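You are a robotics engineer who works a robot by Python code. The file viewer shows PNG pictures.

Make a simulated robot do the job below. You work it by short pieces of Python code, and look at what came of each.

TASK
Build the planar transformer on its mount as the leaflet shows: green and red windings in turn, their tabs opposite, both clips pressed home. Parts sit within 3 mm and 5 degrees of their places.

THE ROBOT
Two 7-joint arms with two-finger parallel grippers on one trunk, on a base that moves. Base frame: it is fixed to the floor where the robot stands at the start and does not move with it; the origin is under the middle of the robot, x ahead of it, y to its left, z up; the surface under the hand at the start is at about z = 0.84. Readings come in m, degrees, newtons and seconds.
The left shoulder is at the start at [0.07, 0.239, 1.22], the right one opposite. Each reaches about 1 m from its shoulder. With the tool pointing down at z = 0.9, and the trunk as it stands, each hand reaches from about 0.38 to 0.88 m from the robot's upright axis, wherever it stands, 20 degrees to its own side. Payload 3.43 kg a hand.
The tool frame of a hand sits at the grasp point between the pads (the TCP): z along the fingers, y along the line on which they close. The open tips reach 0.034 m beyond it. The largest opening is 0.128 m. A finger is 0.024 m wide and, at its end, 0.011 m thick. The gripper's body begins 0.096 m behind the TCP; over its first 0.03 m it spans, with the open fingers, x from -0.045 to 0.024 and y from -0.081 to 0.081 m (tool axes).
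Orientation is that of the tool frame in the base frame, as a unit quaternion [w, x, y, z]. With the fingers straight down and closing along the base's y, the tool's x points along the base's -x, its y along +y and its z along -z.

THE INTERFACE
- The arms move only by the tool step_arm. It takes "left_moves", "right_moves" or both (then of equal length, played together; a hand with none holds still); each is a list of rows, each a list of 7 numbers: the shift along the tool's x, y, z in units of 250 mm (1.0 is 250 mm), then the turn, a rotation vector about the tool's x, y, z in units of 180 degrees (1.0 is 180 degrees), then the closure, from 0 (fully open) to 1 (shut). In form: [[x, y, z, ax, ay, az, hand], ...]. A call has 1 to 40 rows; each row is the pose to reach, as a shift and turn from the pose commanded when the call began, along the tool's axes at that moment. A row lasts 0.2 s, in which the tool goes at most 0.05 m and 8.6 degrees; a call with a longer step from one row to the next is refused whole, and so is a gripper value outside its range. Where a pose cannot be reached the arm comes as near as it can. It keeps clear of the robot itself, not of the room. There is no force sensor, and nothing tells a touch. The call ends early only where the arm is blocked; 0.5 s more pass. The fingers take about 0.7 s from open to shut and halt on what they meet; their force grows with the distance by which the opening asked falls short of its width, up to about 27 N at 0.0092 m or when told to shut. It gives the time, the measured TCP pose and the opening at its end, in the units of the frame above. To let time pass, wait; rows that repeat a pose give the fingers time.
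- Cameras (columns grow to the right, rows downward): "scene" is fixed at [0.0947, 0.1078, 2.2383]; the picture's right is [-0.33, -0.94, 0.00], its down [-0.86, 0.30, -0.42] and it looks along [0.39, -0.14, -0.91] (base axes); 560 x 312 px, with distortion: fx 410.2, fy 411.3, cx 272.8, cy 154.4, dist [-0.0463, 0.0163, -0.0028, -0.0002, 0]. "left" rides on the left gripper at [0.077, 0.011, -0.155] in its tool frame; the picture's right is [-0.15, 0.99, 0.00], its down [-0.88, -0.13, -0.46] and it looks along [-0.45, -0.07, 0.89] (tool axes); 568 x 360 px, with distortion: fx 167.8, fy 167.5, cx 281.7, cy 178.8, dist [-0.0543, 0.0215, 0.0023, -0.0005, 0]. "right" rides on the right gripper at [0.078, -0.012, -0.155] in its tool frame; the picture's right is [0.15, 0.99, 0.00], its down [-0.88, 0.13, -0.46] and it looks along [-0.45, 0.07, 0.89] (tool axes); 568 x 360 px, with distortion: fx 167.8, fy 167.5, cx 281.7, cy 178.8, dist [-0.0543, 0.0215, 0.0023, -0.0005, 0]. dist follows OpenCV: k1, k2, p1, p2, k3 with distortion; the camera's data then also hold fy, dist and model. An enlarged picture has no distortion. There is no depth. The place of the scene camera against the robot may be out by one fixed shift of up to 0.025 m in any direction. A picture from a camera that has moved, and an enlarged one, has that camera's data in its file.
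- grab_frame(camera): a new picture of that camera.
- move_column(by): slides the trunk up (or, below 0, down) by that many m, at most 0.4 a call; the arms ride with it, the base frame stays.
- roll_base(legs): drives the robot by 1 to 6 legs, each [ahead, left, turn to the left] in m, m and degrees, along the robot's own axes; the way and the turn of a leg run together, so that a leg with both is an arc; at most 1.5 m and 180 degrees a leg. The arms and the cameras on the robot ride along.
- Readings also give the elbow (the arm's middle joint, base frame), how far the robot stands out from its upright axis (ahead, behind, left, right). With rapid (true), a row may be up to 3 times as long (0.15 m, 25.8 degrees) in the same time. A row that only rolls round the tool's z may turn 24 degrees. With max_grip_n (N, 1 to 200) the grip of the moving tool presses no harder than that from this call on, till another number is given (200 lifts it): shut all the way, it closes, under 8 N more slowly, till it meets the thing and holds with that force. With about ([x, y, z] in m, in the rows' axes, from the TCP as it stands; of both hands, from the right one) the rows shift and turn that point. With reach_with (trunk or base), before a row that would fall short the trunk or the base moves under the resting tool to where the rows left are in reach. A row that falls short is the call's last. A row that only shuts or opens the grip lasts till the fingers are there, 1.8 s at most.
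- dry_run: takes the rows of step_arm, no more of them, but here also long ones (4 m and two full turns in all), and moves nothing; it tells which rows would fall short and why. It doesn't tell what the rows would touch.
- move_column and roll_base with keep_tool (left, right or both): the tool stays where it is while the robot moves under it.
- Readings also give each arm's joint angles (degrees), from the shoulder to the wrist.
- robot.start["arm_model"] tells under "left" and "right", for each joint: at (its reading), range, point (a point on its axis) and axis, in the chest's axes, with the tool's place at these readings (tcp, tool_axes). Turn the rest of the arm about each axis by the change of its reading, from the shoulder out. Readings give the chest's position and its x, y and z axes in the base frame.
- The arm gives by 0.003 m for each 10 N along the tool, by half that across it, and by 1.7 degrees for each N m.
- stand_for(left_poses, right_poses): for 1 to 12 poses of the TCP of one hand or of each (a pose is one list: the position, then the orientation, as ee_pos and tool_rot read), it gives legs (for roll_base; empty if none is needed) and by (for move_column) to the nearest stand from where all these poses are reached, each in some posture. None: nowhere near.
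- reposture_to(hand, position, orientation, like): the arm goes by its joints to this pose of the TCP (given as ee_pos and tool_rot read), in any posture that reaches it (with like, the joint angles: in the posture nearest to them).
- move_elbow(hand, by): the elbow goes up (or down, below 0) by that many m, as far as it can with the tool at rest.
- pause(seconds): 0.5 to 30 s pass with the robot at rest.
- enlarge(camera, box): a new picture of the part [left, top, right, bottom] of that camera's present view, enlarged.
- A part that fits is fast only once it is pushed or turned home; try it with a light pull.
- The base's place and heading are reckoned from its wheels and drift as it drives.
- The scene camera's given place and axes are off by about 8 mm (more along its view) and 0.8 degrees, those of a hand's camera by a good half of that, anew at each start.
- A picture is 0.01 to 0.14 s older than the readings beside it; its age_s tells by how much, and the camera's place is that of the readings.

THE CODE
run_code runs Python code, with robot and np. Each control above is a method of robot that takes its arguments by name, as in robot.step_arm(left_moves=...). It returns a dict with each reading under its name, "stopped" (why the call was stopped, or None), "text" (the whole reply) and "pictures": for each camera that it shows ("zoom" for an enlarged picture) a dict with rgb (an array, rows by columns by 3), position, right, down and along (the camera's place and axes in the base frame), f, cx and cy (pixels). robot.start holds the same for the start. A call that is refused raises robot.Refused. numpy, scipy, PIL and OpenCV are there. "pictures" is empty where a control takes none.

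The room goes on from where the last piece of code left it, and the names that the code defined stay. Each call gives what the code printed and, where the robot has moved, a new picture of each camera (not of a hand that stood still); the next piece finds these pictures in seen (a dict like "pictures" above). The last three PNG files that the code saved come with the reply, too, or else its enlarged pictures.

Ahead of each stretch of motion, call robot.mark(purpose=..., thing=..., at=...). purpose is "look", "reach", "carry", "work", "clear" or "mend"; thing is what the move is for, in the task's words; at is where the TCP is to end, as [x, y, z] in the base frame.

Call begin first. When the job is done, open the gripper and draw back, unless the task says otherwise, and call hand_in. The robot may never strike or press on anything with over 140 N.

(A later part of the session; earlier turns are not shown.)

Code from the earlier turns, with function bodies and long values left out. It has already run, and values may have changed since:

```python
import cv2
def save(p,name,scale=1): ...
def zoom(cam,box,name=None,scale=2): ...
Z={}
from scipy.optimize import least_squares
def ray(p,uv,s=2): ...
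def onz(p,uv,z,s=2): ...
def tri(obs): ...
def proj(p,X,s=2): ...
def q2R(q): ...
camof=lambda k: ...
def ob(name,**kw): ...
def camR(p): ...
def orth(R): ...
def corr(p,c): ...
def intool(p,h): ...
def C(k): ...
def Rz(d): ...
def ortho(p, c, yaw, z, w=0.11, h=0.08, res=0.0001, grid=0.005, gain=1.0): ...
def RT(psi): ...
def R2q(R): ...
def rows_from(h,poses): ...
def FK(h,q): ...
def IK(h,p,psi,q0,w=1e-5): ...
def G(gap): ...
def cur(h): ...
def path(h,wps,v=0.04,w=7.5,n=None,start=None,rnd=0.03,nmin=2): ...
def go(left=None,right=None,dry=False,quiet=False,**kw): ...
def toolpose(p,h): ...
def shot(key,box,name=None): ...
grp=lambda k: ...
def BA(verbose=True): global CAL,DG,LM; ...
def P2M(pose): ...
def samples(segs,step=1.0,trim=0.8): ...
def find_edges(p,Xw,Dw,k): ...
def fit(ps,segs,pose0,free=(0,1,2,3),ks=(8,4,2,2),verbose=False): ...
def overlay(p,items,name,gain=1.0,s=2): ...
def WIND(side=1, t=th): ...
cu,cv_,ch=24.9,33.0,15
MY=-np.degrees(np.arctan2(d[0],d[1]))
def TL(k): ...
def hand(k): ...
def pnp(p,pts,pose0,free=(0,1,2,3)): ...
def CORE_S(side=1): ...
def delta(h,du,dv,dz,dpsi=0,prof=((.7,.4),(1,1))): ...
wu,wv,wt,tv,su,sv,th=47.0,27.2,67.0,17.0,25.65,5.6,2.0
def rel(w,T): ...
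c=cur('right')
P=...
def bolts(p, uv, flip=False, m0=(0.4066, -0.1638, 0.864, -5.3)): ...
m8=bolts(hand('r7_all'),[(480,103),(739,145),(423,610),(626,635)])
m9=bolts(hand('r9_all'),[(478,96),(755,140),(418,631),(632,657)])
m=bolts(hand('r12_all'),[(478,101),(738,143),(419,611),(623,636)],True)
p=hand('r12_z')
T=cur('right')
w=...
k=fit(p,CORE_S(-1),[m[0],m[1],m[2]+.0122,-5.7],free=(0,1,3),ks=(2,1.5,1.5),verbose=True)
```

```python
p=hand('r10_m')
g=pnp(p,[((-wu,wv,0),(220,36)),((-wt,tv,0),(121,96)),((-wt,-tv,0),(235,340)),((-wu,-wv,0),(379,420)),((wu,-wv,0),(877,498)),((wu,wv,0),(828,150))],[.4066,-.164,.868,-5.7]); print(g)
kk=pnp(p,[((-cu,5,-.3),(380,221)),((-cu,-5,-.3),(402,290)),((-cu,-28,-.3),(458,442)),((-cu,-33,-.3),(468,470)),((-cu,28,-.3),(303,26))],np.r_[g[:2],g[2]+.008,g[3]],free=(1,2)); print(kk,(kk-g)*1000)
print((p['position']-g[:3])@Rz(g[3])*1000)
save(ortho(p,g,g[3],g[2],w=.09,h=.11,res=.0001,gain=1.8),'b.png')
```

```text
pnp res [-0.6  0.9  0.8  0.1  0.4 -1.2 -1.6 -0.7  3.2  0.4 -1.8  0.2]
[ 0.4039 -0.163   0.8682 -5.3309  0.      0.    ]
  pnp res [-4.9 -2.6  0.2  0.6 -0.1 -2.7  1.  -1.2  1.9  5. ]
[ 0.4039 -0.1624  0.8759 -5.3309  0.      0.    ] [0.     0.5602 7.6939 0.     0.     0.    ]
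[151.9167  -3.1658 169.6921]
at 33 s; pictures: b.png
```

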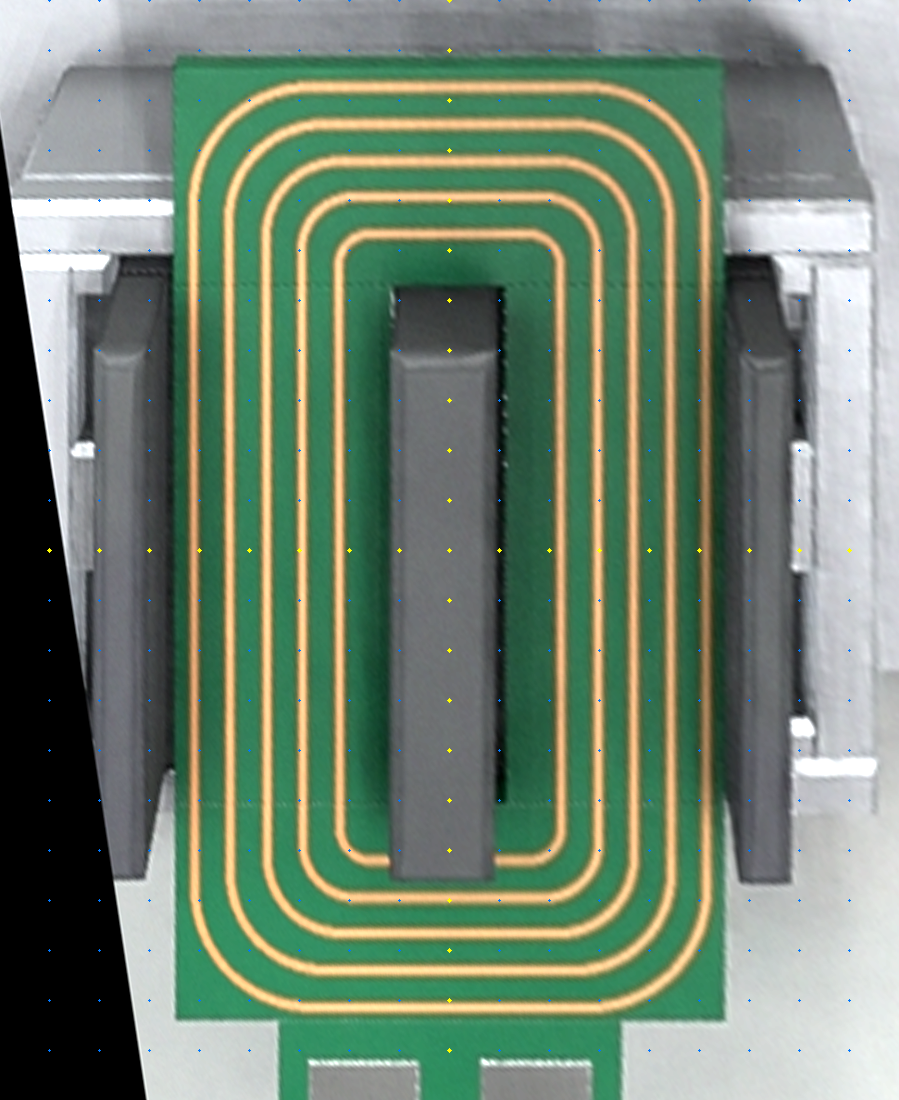

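```python
robot.mark(purpose='carry',thing='first red winding onto the core',at=[.417,-.1605,.904])
r=go(right=delta('right',.3,2.6,-8.4,.05,prof=((.7,.05),(1,.12),(1,.3),(1,.65),(1,1))))
shot('r13_z',[240,135,335,195],'a.png'); shot('r13_all',[215,92,360,212],'b.png');
p=hand('r13_z'); T=cur('right')
w=fit([hand('r13_all'),p],[WIND(1,th)[1:8]]*2,np.r_[T[:3]+Rz(T[3]+90)@np.array([.0099,.0003,-.0307]),T[3]+89.8],ks=(2,1.5,1.2),verbose=True); print(w,rel(w,T))
save(ortho(p,w,w[3],w[2],w=.09,h=.07,res=.00008,gain=1.8),'c.png')
```

```text
right cmd [ 0.417  -0.1619  0.9036 84.5     1.    ] err mm [-0.3  1.8  3.6] deg [-0.06  0.41  0.07] gap 0.1132 [79.7, 41.4, -92.8, 135.2, -102.0, 88.8, -170.3]
t 34.5 base [-0.0022, -0.0009, -0.1] chest [0.0054, 0.0, 1.2207]
  res px [0.2, 0.1, -0.1, 0.1, 0.3, 0.0, -0.1]
  res px [-0.1, -0.1, None, -0.0, -0.2, -0.1, 0.0]
[  0.4072  -0.1613   0.8729 174.2725   0.       0.    ] [  9.8994   0.3484 -30.6773]
at 34 s; pictures: scene, right, a.png, b.png, c.png
```

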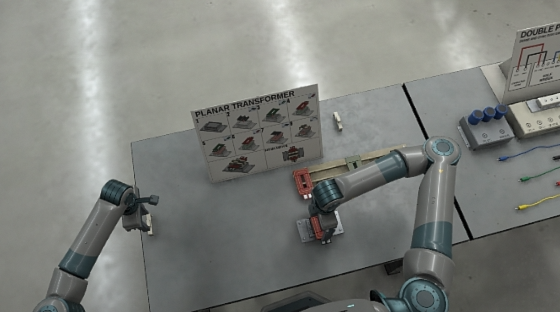

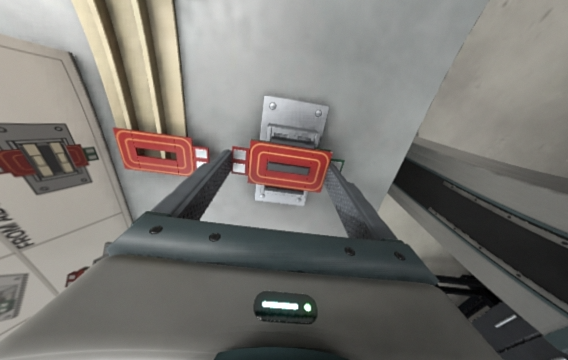

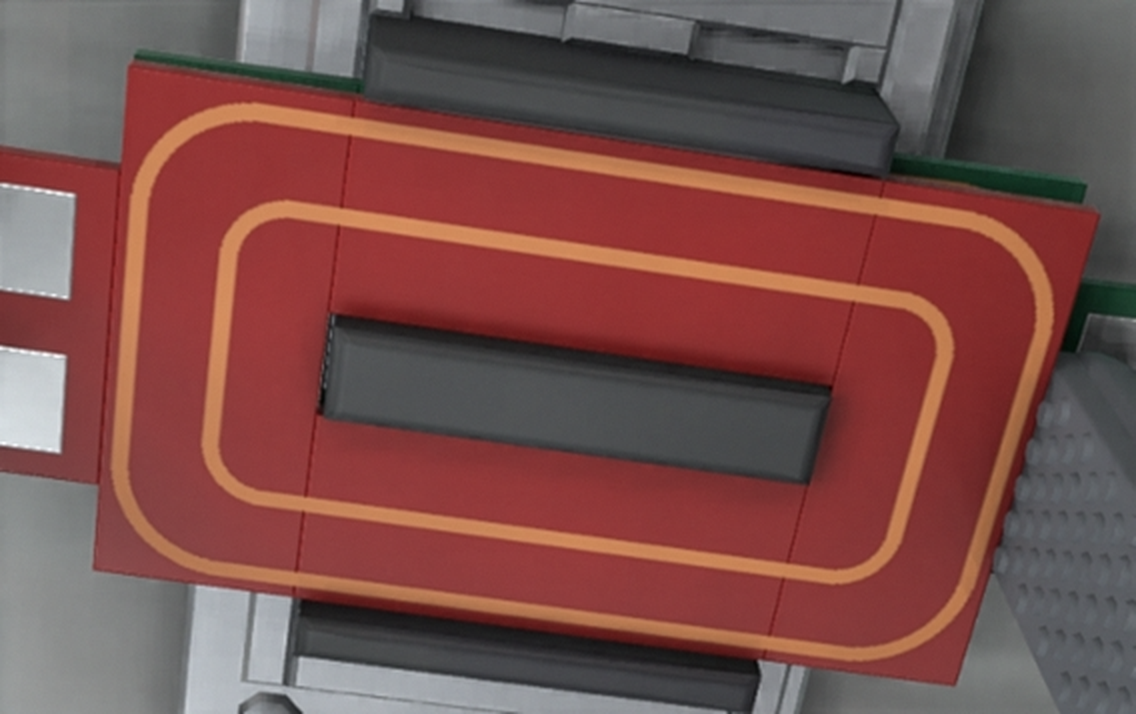

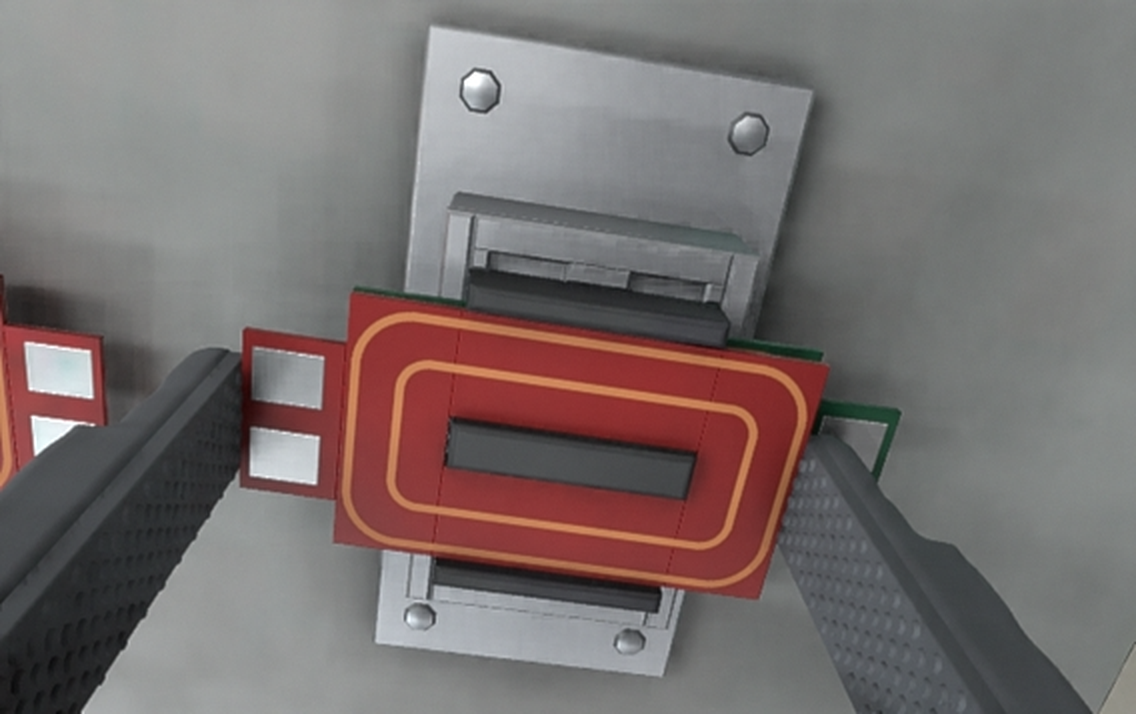

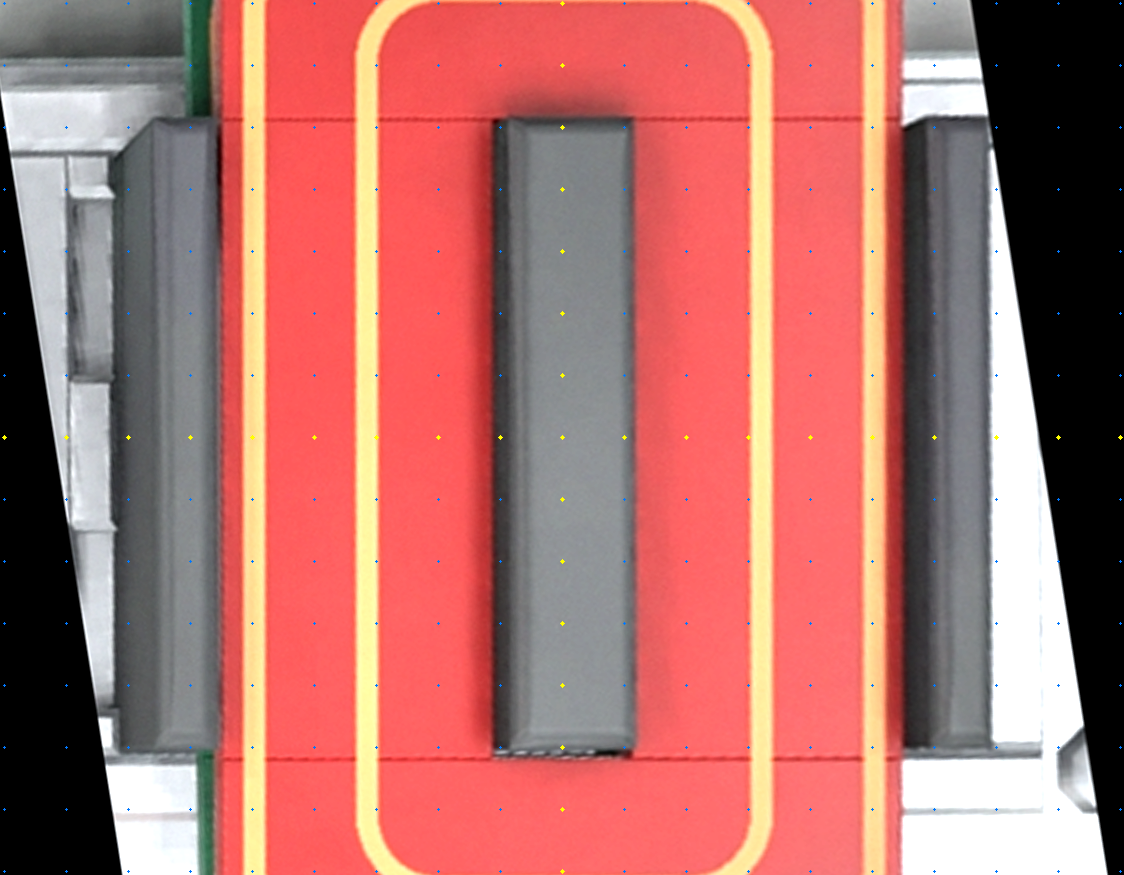

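```python
m13=bolts(hand('r13_all'),[(480,90),(748,134),(420,616),(629,641)],True); print('r13',m13,'r12',m)
for key,mm,uvs in (('r12_z',m,[(144,52),(1061,187)]),('r13_z',m13,[(137,49),(1086,183)])):
    print(key,[((onz(hand(key),uv,mm[2]+.002)-mm[:3])@Rz(mm[3])*1000).round(2) for uv in uvs])
for key,mm,uvs in (('r12_all',m,[(887,411)]),('r13_all',m13,[(901,409)])):
    print(key,[((onz(hand(key),uv,mm[2]+.002)-mm[:3])@Rz(mm[3])*1000).round(2) for uv in uvs], (hand(key)['position']-mm[:3])@Rz(mm[3])*1000)
shot('r13_f',[290,135,385,195],'a.png'); shot('s13_m',[278,200,362,252],'b.png');
```

```text
pnp res [ 0.   0.3 -0.  -0.3  0.1 -0.5 -0.1  0.5]
r13 [ 0.4073 -0.1608  0.862  -5.3298  0.      0.    ] r12 [ 0.4075 -0.1609  0.8644 -5.4781  0.      0.    ]
r12_z [array([ 46.96, -27.89,   2.  ]), array([-48.21, -28.02,   2.  ])]
r13_z [array([ 47.26, -27.27,   2.  ]), array([-48.09, -27.82,   2.  ])]
r12_all [array([-68.2 , -18.11,   2.  ])] [ 19.2044 -82.2059 200.3332]
r13_all [array([-67.84, -18.27,   2.  ])] [ 19.5623 -79.6932 194.2997]
at 34 s; pictures: a.png, b.png
```

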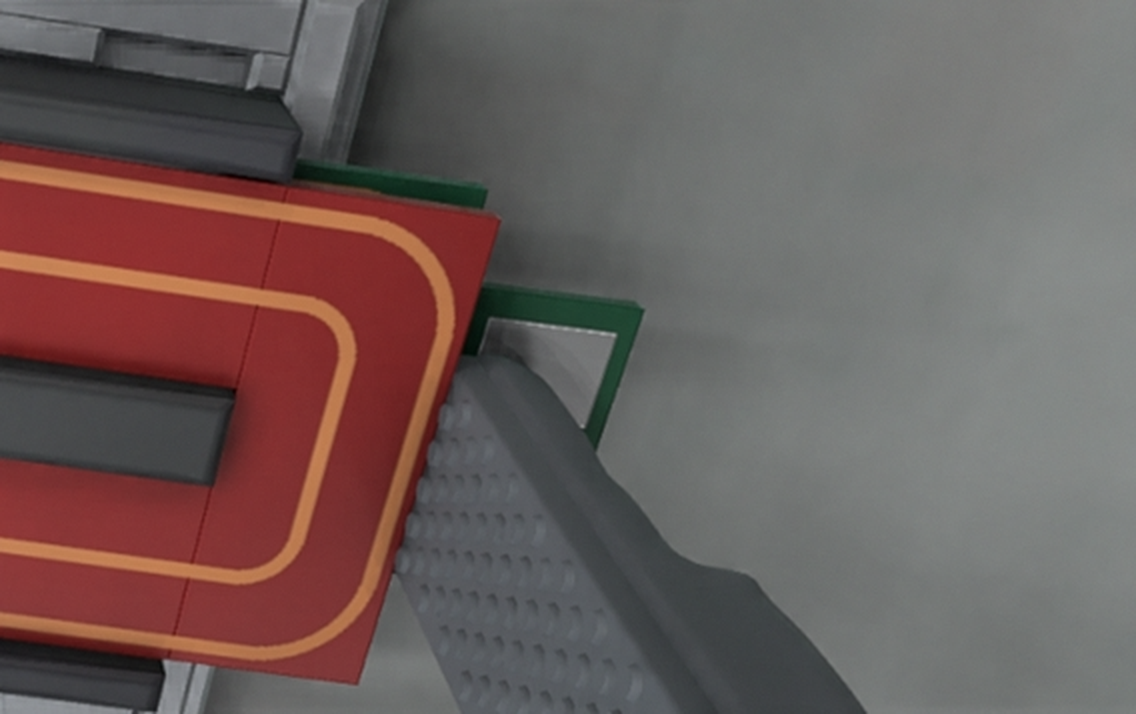

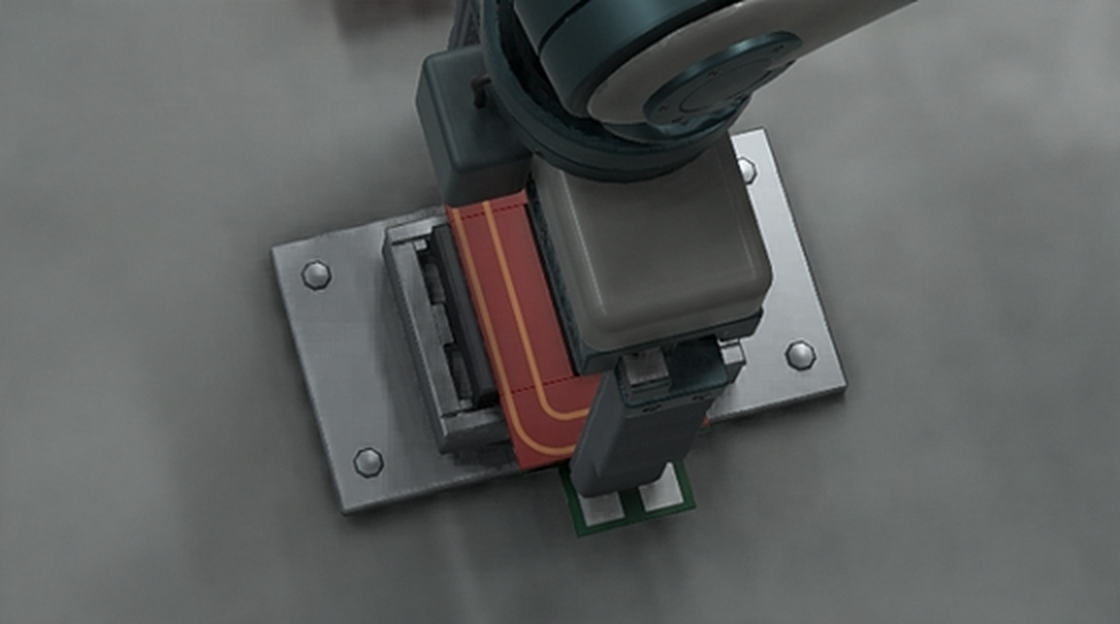

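```python
def chk(items,h):
    # items: (key, sign_y, gap, uv of the +x pad corner); solve corner x, extra y, z in my calibrated tool frame
    def res(x):
        return np.concatenate([proj(TL(k),np.array([x[0],s*(g/2+x[1])+x[3],x[2]])/1000)[0]-uv for k,s,g,uv in items])
    s=least_squares(res,[11.5,0,34,0]); print(h,s.x,s.fun.round(1))
chk([('l_f1',-1,128.1,(616,175)),('l_core',1,128.1,(743,388)),('l1_core',-1,88.3,(147,446)),('l1_core',1,88.3,(982,329)),('l5_clip',-1,46.3,(338,539)),('l5_clip',1,46.3,(782,476))],'left')
im=np.hstack([cv2.resize(Z[k]['rgb'][y:y+70,x:x+70],None,fx=8,fy=8,interpolation=cv2.INTER_CUBIC) for k,x,y in (('r11_w',35,70),('r11_w',470,135))])
save(np.clip(im*1.6,0,255).astype(np.uint8),'a.png')
im=np.hstack([cv2.resize(Z[k]['rgb'][y:y+70,x:x+70],None,fx=8,fy=8,interpolation=cv2.INTER_CUBIC) for k,x,y in (('r10_w',12,70),('r10_w',490,135))])
save(np.clip(im*1.6,0,255).astype(np.uint8),'b.png')
```

```text
left [10.4213  0.7869 36.9707 -0.2953] [-1.2  0.3 -1.8  0.8  0.1  0.2  1.6  0.5  1.  -1.5  0.3 -0.3]
at 34 s; pictures: a.png, b.png
```

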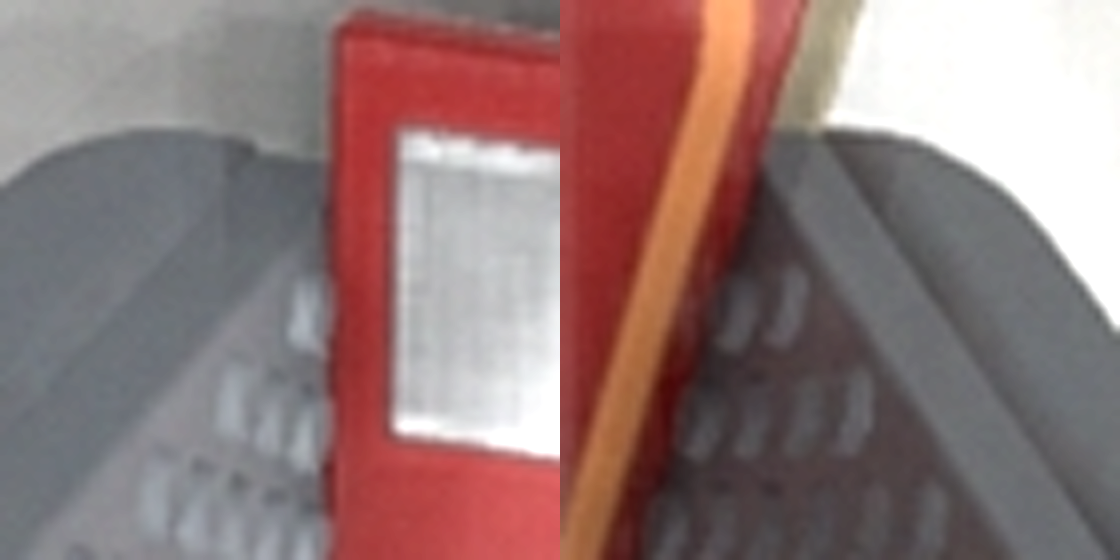

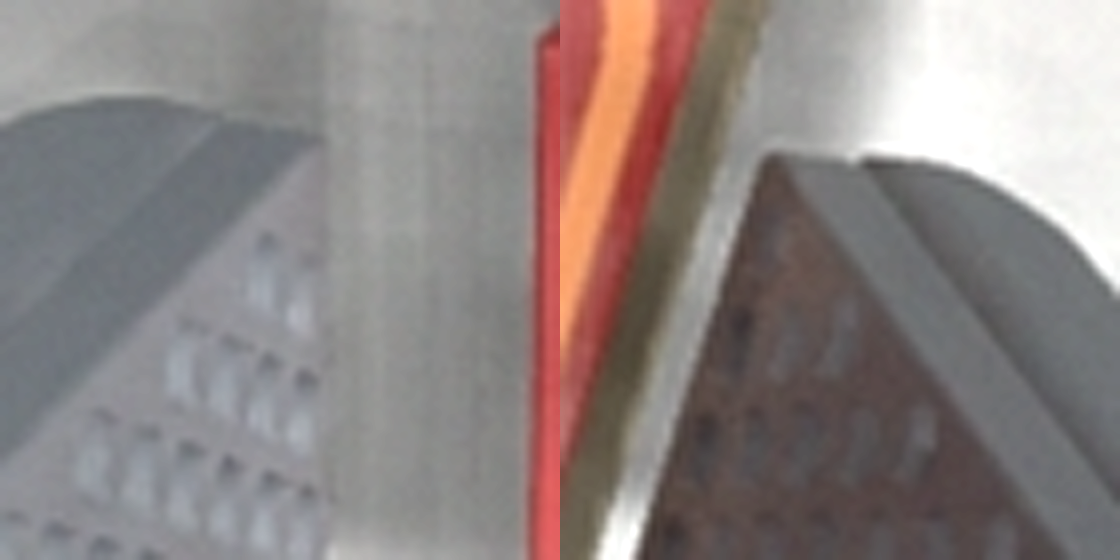

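```python
robot.mark(purpose='clear',thing='first red winding',at=[.417,-.1605,.907])
P=delta('right',0,0,2.3,0,prof=((1,1),(1,1))); P[1][4]=0
r=go(right=P,quiet=True)
shot('r14_z',[240,135,335,195],'a.png')
```

```text
at 36 s; pictures: scene, right, a.png
```

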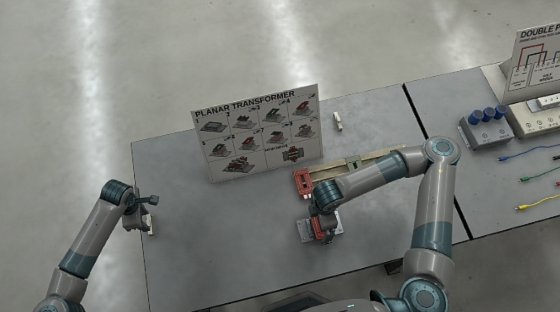

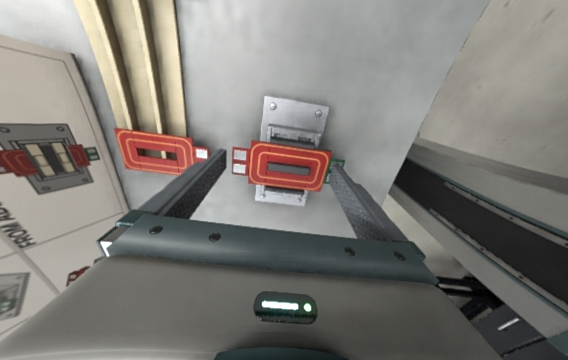

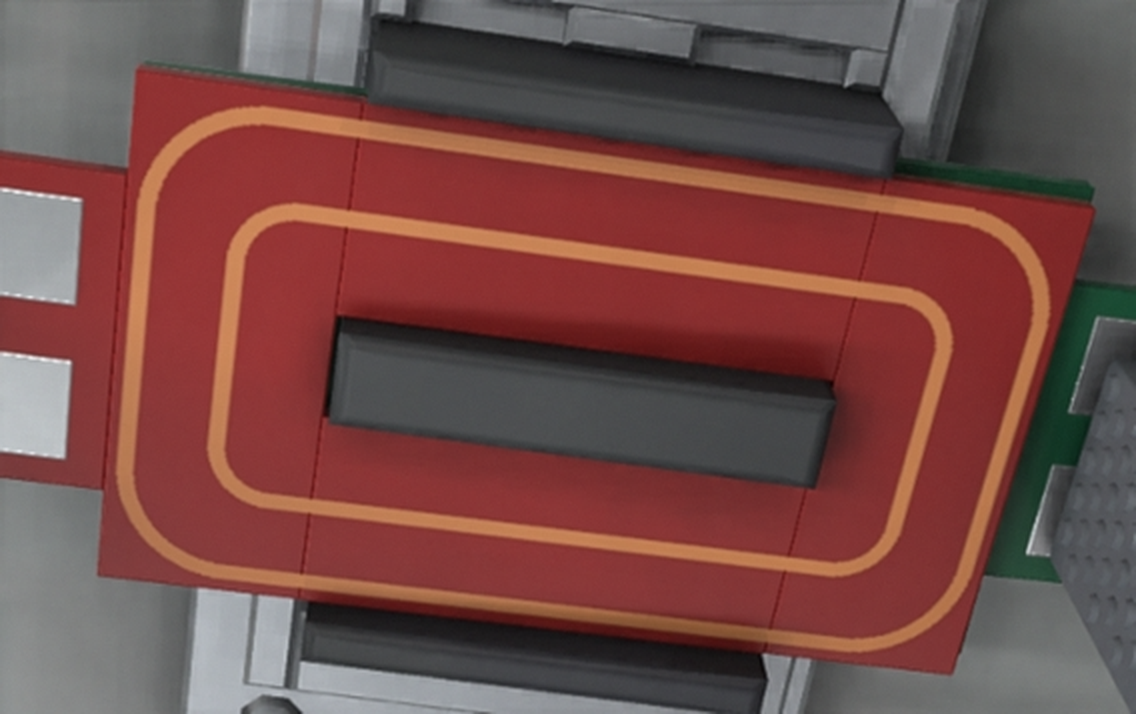

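```python
robot.mark(purpose='reach',thing='second green winding',at=[.5505,-.3607,.8895])
c=cur('right'); T=(.5505,-.3623,.8887,-95.4,0)
P=path('right',[(c[0],c[1],.935,c[3],0),(.43,-.18,.95,c[3]-18,0),(.545,-.355,.945,-82,0),(T[0],T[1],.915,T[3],0),T],v=.025,w=8.4,rnd=.015)
print(len(P),np.abs(np.diff(np.array(P)[:,3])).max()); go(right=P,dry=True)
r=go(right=P)
shot('r15_w',[215,130,345,212]); shot('s15_m',[278,200,362,252],'b.png')
p=hand('r15_w'); T=cur('right')
save(p,'a.png',2)
shot('r15_m',[0,0,190,110],'c.png');
```

```text
25 8.285733899983278
every row is in reach
right cmd [  0.5505  -0.3623   0.8887 -95.4      0.    ] err mm [0.1 0.2 0.7] deg [-0.01 -0.16 -0.03] gap 0.1279 [76.0, 60.2, -86.1, 109.5, -99.5, 84.3, -35.1]
t 41.4 base [-0.0022, -0.0009, -0.1] chest [0.0055, -0.0008, 1.2206]
at 41 s; pictures: scene, right, b.png, a.png, c.png
```

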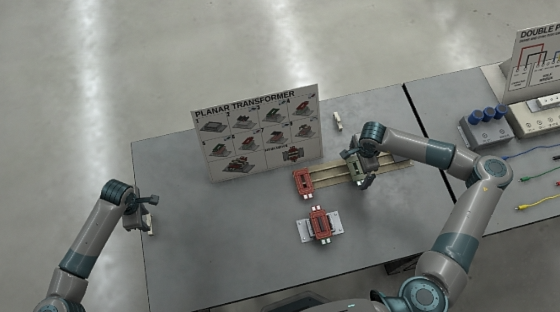

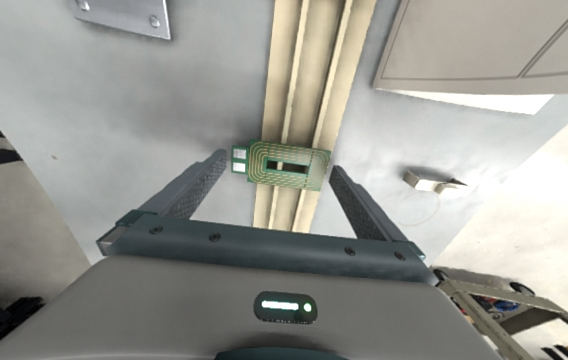

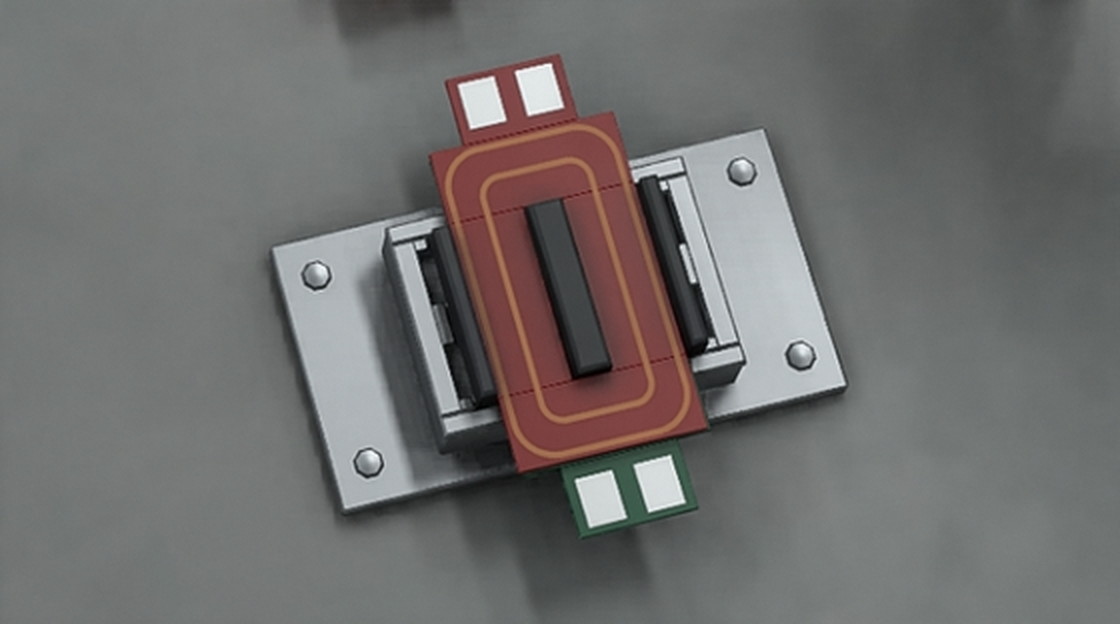

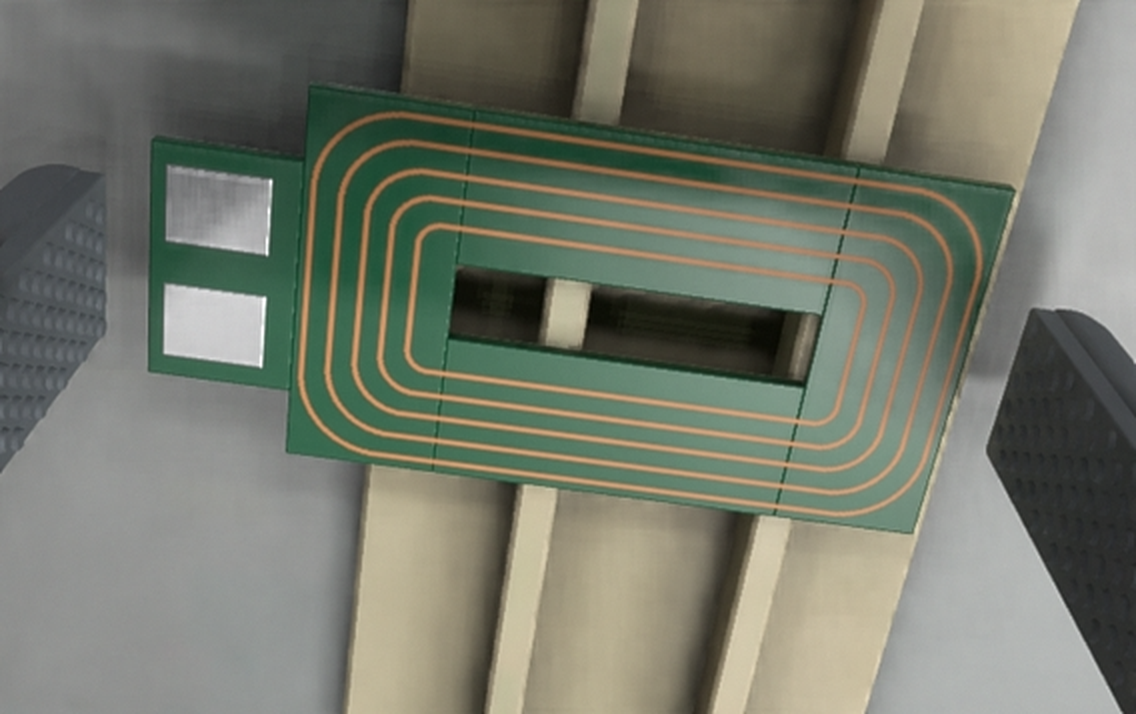

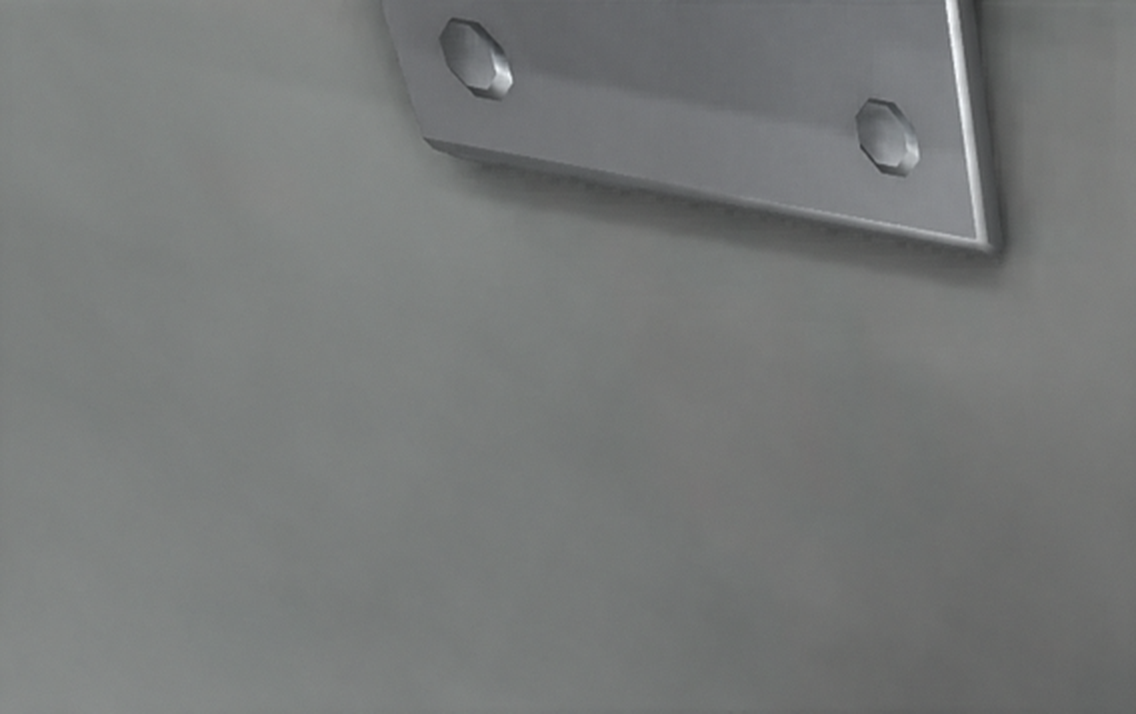

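```python
w=pnp(p,[((-wu,-wv,0),(286,452)),((wu,-wv,0),(912,533)),((-wt,-tv,0),(148,371)),((wu,wv,0),(1015,190)),((-wu,wv,0),(308,90)),((-wt,tv,0),(152,141))],np.r_[T[:3]+[.01,0,-.033],-5.4]); print(rel(w,T))
w=fit(p,WIND(1,th)[:8],w[:4],ks=(1.5,1.2),verbose=True); print(w,rel(w,T))
# the right fingertips in the same frame, with the pad corner 0.8 mm outside the opening
def res(x): return np.concatenate([proj(TL(k),np.array([x[0],s*(128.1/2+.8)+x[2],x[1]])/1000)[0]-uv for k,s,uv in [('r_f1',-1,(683,183)),('r_f2',1,(456,185))]])
s=least_squares(res,[11,34,0]); print(s.x,s.fun)
```

```text
pnp res [ 0.3  1.2 -0.4  0.7  1.   1.6 -1.2 -0.1  0.7 -3.1 -0.4  0.1]
[  9.2224   0.7812 -32.8143]
  res px [-0.6, 0.1, -0.1, 0.1, -0.5, 0.2, 0.0, -0.2]
[ 0.5598 -0.3621  0.8566 -5.3039  0.      0.    ] [  9.1932   1.0828 -32.1154]
[10.9967 35.7104  0.045 ] [-0.0614  0.4268  0.0641 -0.4452]
at 41 s; pictures: none, as the robot has not moved
```

```python
P=delta('right',-.7,1.0,.7,.1,prof=((1,1),(1,1))); P[1][4]=1.0
r=go(right=P)
shot('r16_w',[215,130,345,212])
p=hand('r16_w'); T=cur('right')
w=fit(p,WIND(1,th)[:8],np.r_[T[:3]+Rz(T[3]+90)@np.array([.010,.0001,-.0328]),-5.3],ks=(2,1.5,1.2),verbose=True); print(w,rel(w,T))
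overlay(p,[(WIND(1,th),w)],'a.png')
```

```text
right cmd [  0.5499  -0.3612   0.8894 -95.3      1.    ] err mm [ 1.   1.2 -0.1] deg [ 0.    0.   -0.05] gap 0.1131 [76.0, 60.2, -86.1, 109.6, -99.4, 84.5, -35.0]
t 42.7 base [-0.0022, -0.0009, -0.1] chest [0.0056, -0.0009, 1.2206]
  res px [-0.7, 0.1, -0.2, 0.2, -0.3, 0.1, 0.1, -0.0]
[ 0.5597 -0.3618  0.8573 -5.2075  0.      0.    ] [  9.8093   0.3104 -32.0666]
at 43 s; pictures: scene, right, a.png
```

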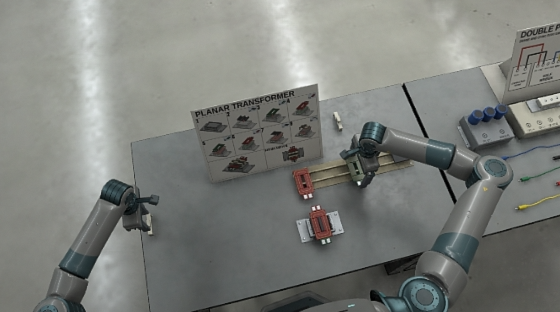

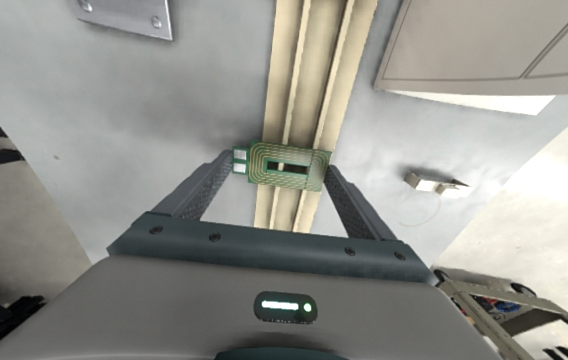

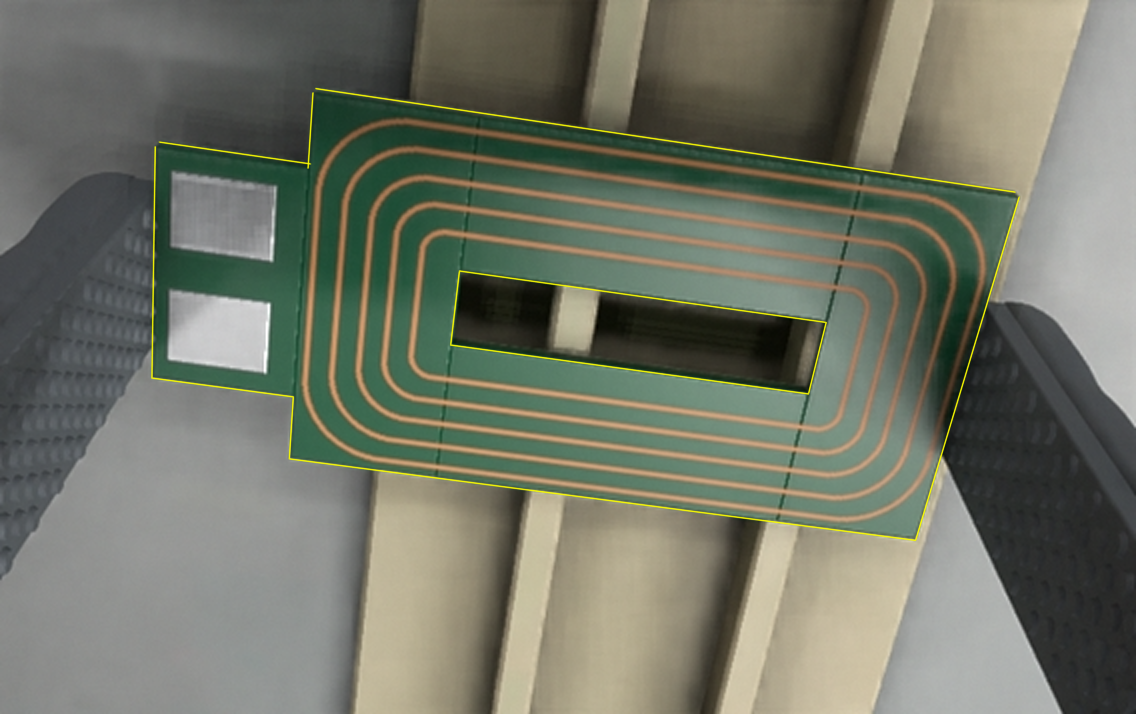

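```python
robot.mark(purpose='carry',thing='second green winding to the core',at=[.397,-.1615,.9135])
c=cur('right')
P=path('right',[(c[0],c[1],.942,c[3],1),(.3968,-.1632,.945,-95.75,1),(.3968,-.1632,.9128,-95.75,1)],v=.032,rnd=.035)
print(len(P)); r=go(right=P)
shot('r17_z',[240,135,335,195]); shot('r17_all',[215,92,360,212],'a.png')
p=hand('r17_z'); T=cur('right')
w=fit([hand('r17_all'),p],[WIND(1,th)[:8]]*2,np.r_[T[:3]+Rz(T[3]+90)@np.array([.0098,.0003,-.0323]),T[3]+90.05],ks=(2,1.5,1.2),verbose=True); print(w,rel(w,T))
save(ortho(p,w,w[3],w[2],w=.09,h=.07,res=.00008,gain=1.8),'b.png')
print((p['position']-w[:3])@Rz(w[3])*1000)
```

```text
12
right cmd [  0.3968  -0.1632   0.9128 -95.75     1.    ] err mm [-0.8 -0.6  1.2] deg [-0.08 -0.08  0.32] gap 0.113 [76.3, 41.9, -88.6, 139.2, -102.8, 92.6, 12.4]
t 45.5 base [-0.0022, -0.0009, -0.1] chest [0.0047, 0.0005, 1.2234]
  res px [0.2, 0.0, -0.0, 0.2, -0.2, -0.3, -0.5, -0.3]
  res px [-0.0, 0.2, -0.1, None, -0.2, -1.0, -0.4, 0.0]
[ 0.4066 -0.1636  0.8807 -5.6461  0.      0.    ] [  9.8074   0.5739 -32.0641]
[-19.631   78.9008 184.7877]
at 46 s; pictures: scene, right, a.png, b.png
```

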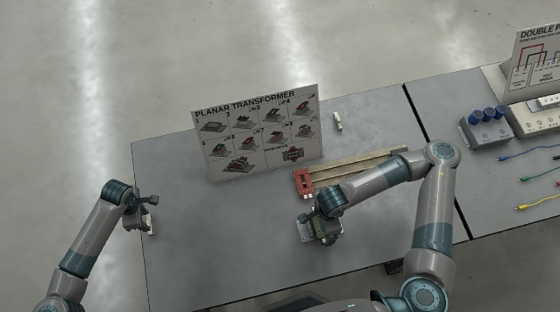

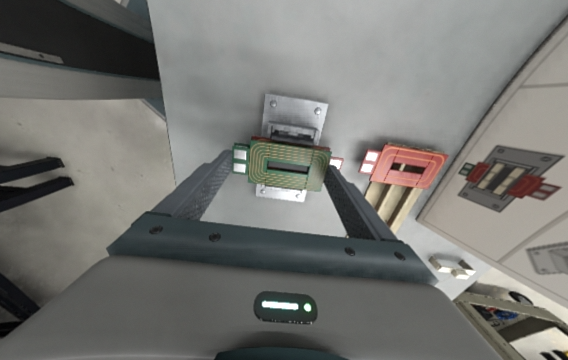

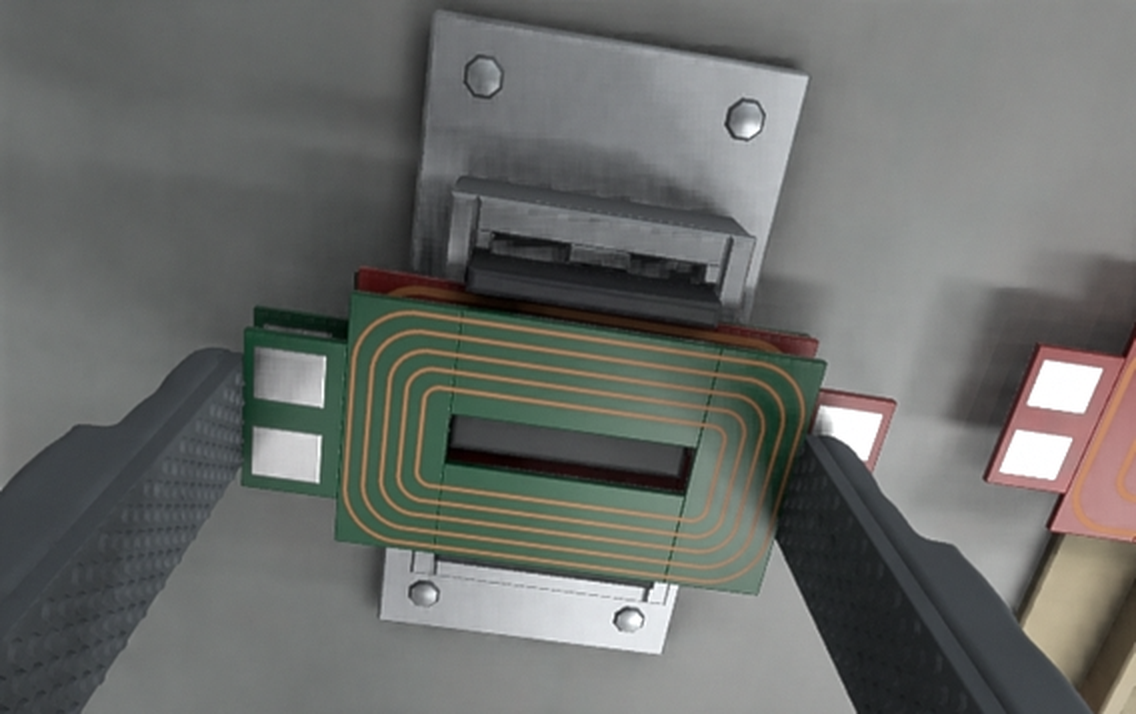

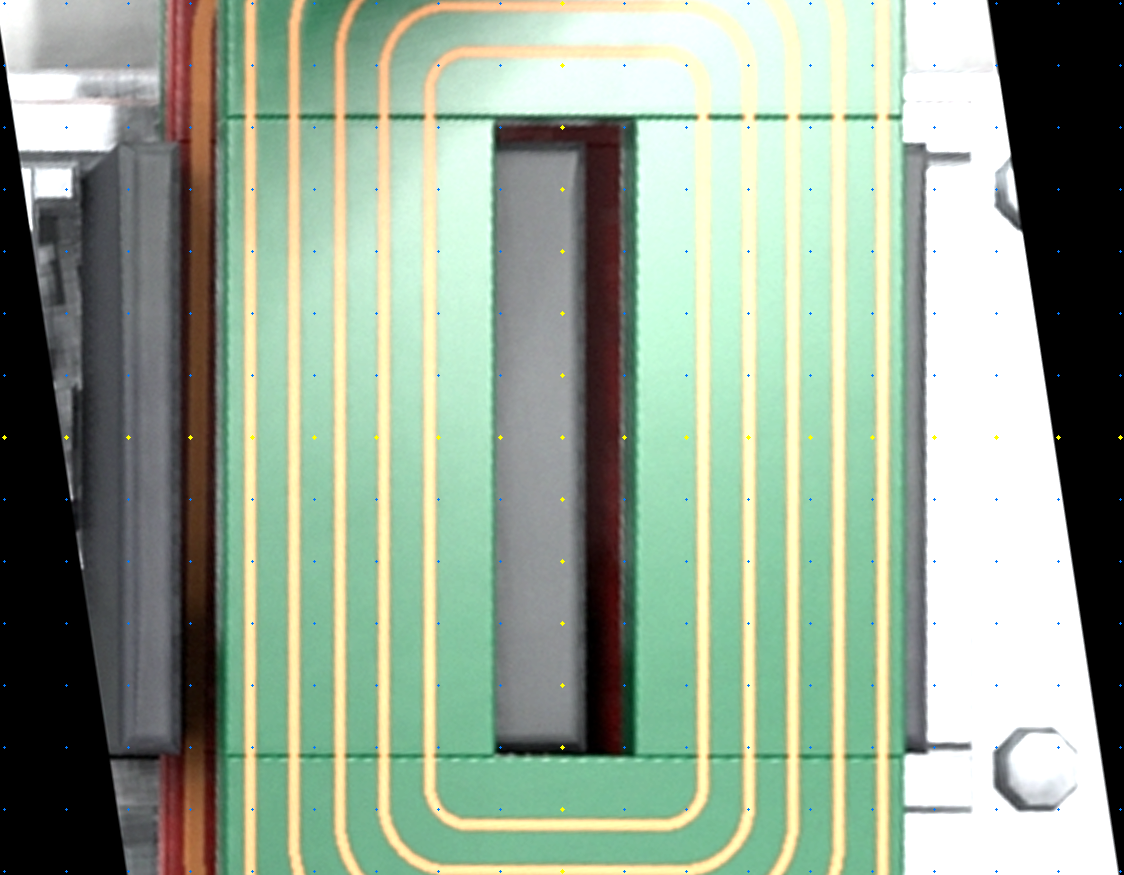

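```python
robot.mark(purpose='carry',thing='second green winding onto the core',at=[.3966,-.161,.9087])
r=go(right=delta('right',-.4,1.9,-5.0,0,prof=((.7,.05),(1,.15),(1,.4),(1,.75),(1,1))))
shot('r18_z',[240,135,335,195]); shot('r18_all',[215,92,360,212],'a.png')
p=hand('r18_z'); T=cur('right')
w=fit([hand('r18_all'),p],[WIND(1,th)[1:8]]*2,np.r_[T[:3]+Rz(T[3]+90)@np.array([.0098,.0005,-.0322]),T[3]+90.1],ks=(2,1.5,1.2),verbose=True); print(w,rel(w,T))
save(ortho(p,w,w[3],w[2],w=.09,h=.07,res=.00008,gain=1.8),'b.png')
```

```text
right cmd [  0.3966  -0.1613   0.9078 -95.75     1.    ] err mm [-0.6  1.5  1.2] deg [-0.17 -0.15 -0.25] gap 0.113 [75.7, 41.5, -89.0, 139.0, -103.7, 92.6, 13.1]
t 46.8 base [-0.0022, -0.0009, -0.1] chest [0.0044, 0.0008, 1.2235]
  res px [0.2, 0.1, 0.0, 0.4, 0.0, -1.0, -0.4]
  res px [-0.0, -0.0, None, -0.5, -0.3, -0.0, 0.1]
[ 0.4064 -0.1619  0.8757 -5.6488  0.      0.    ] [  9.8056   0.4026 -32.0562]
at 47 s; pictures: scene, right, a.png, b.png
```

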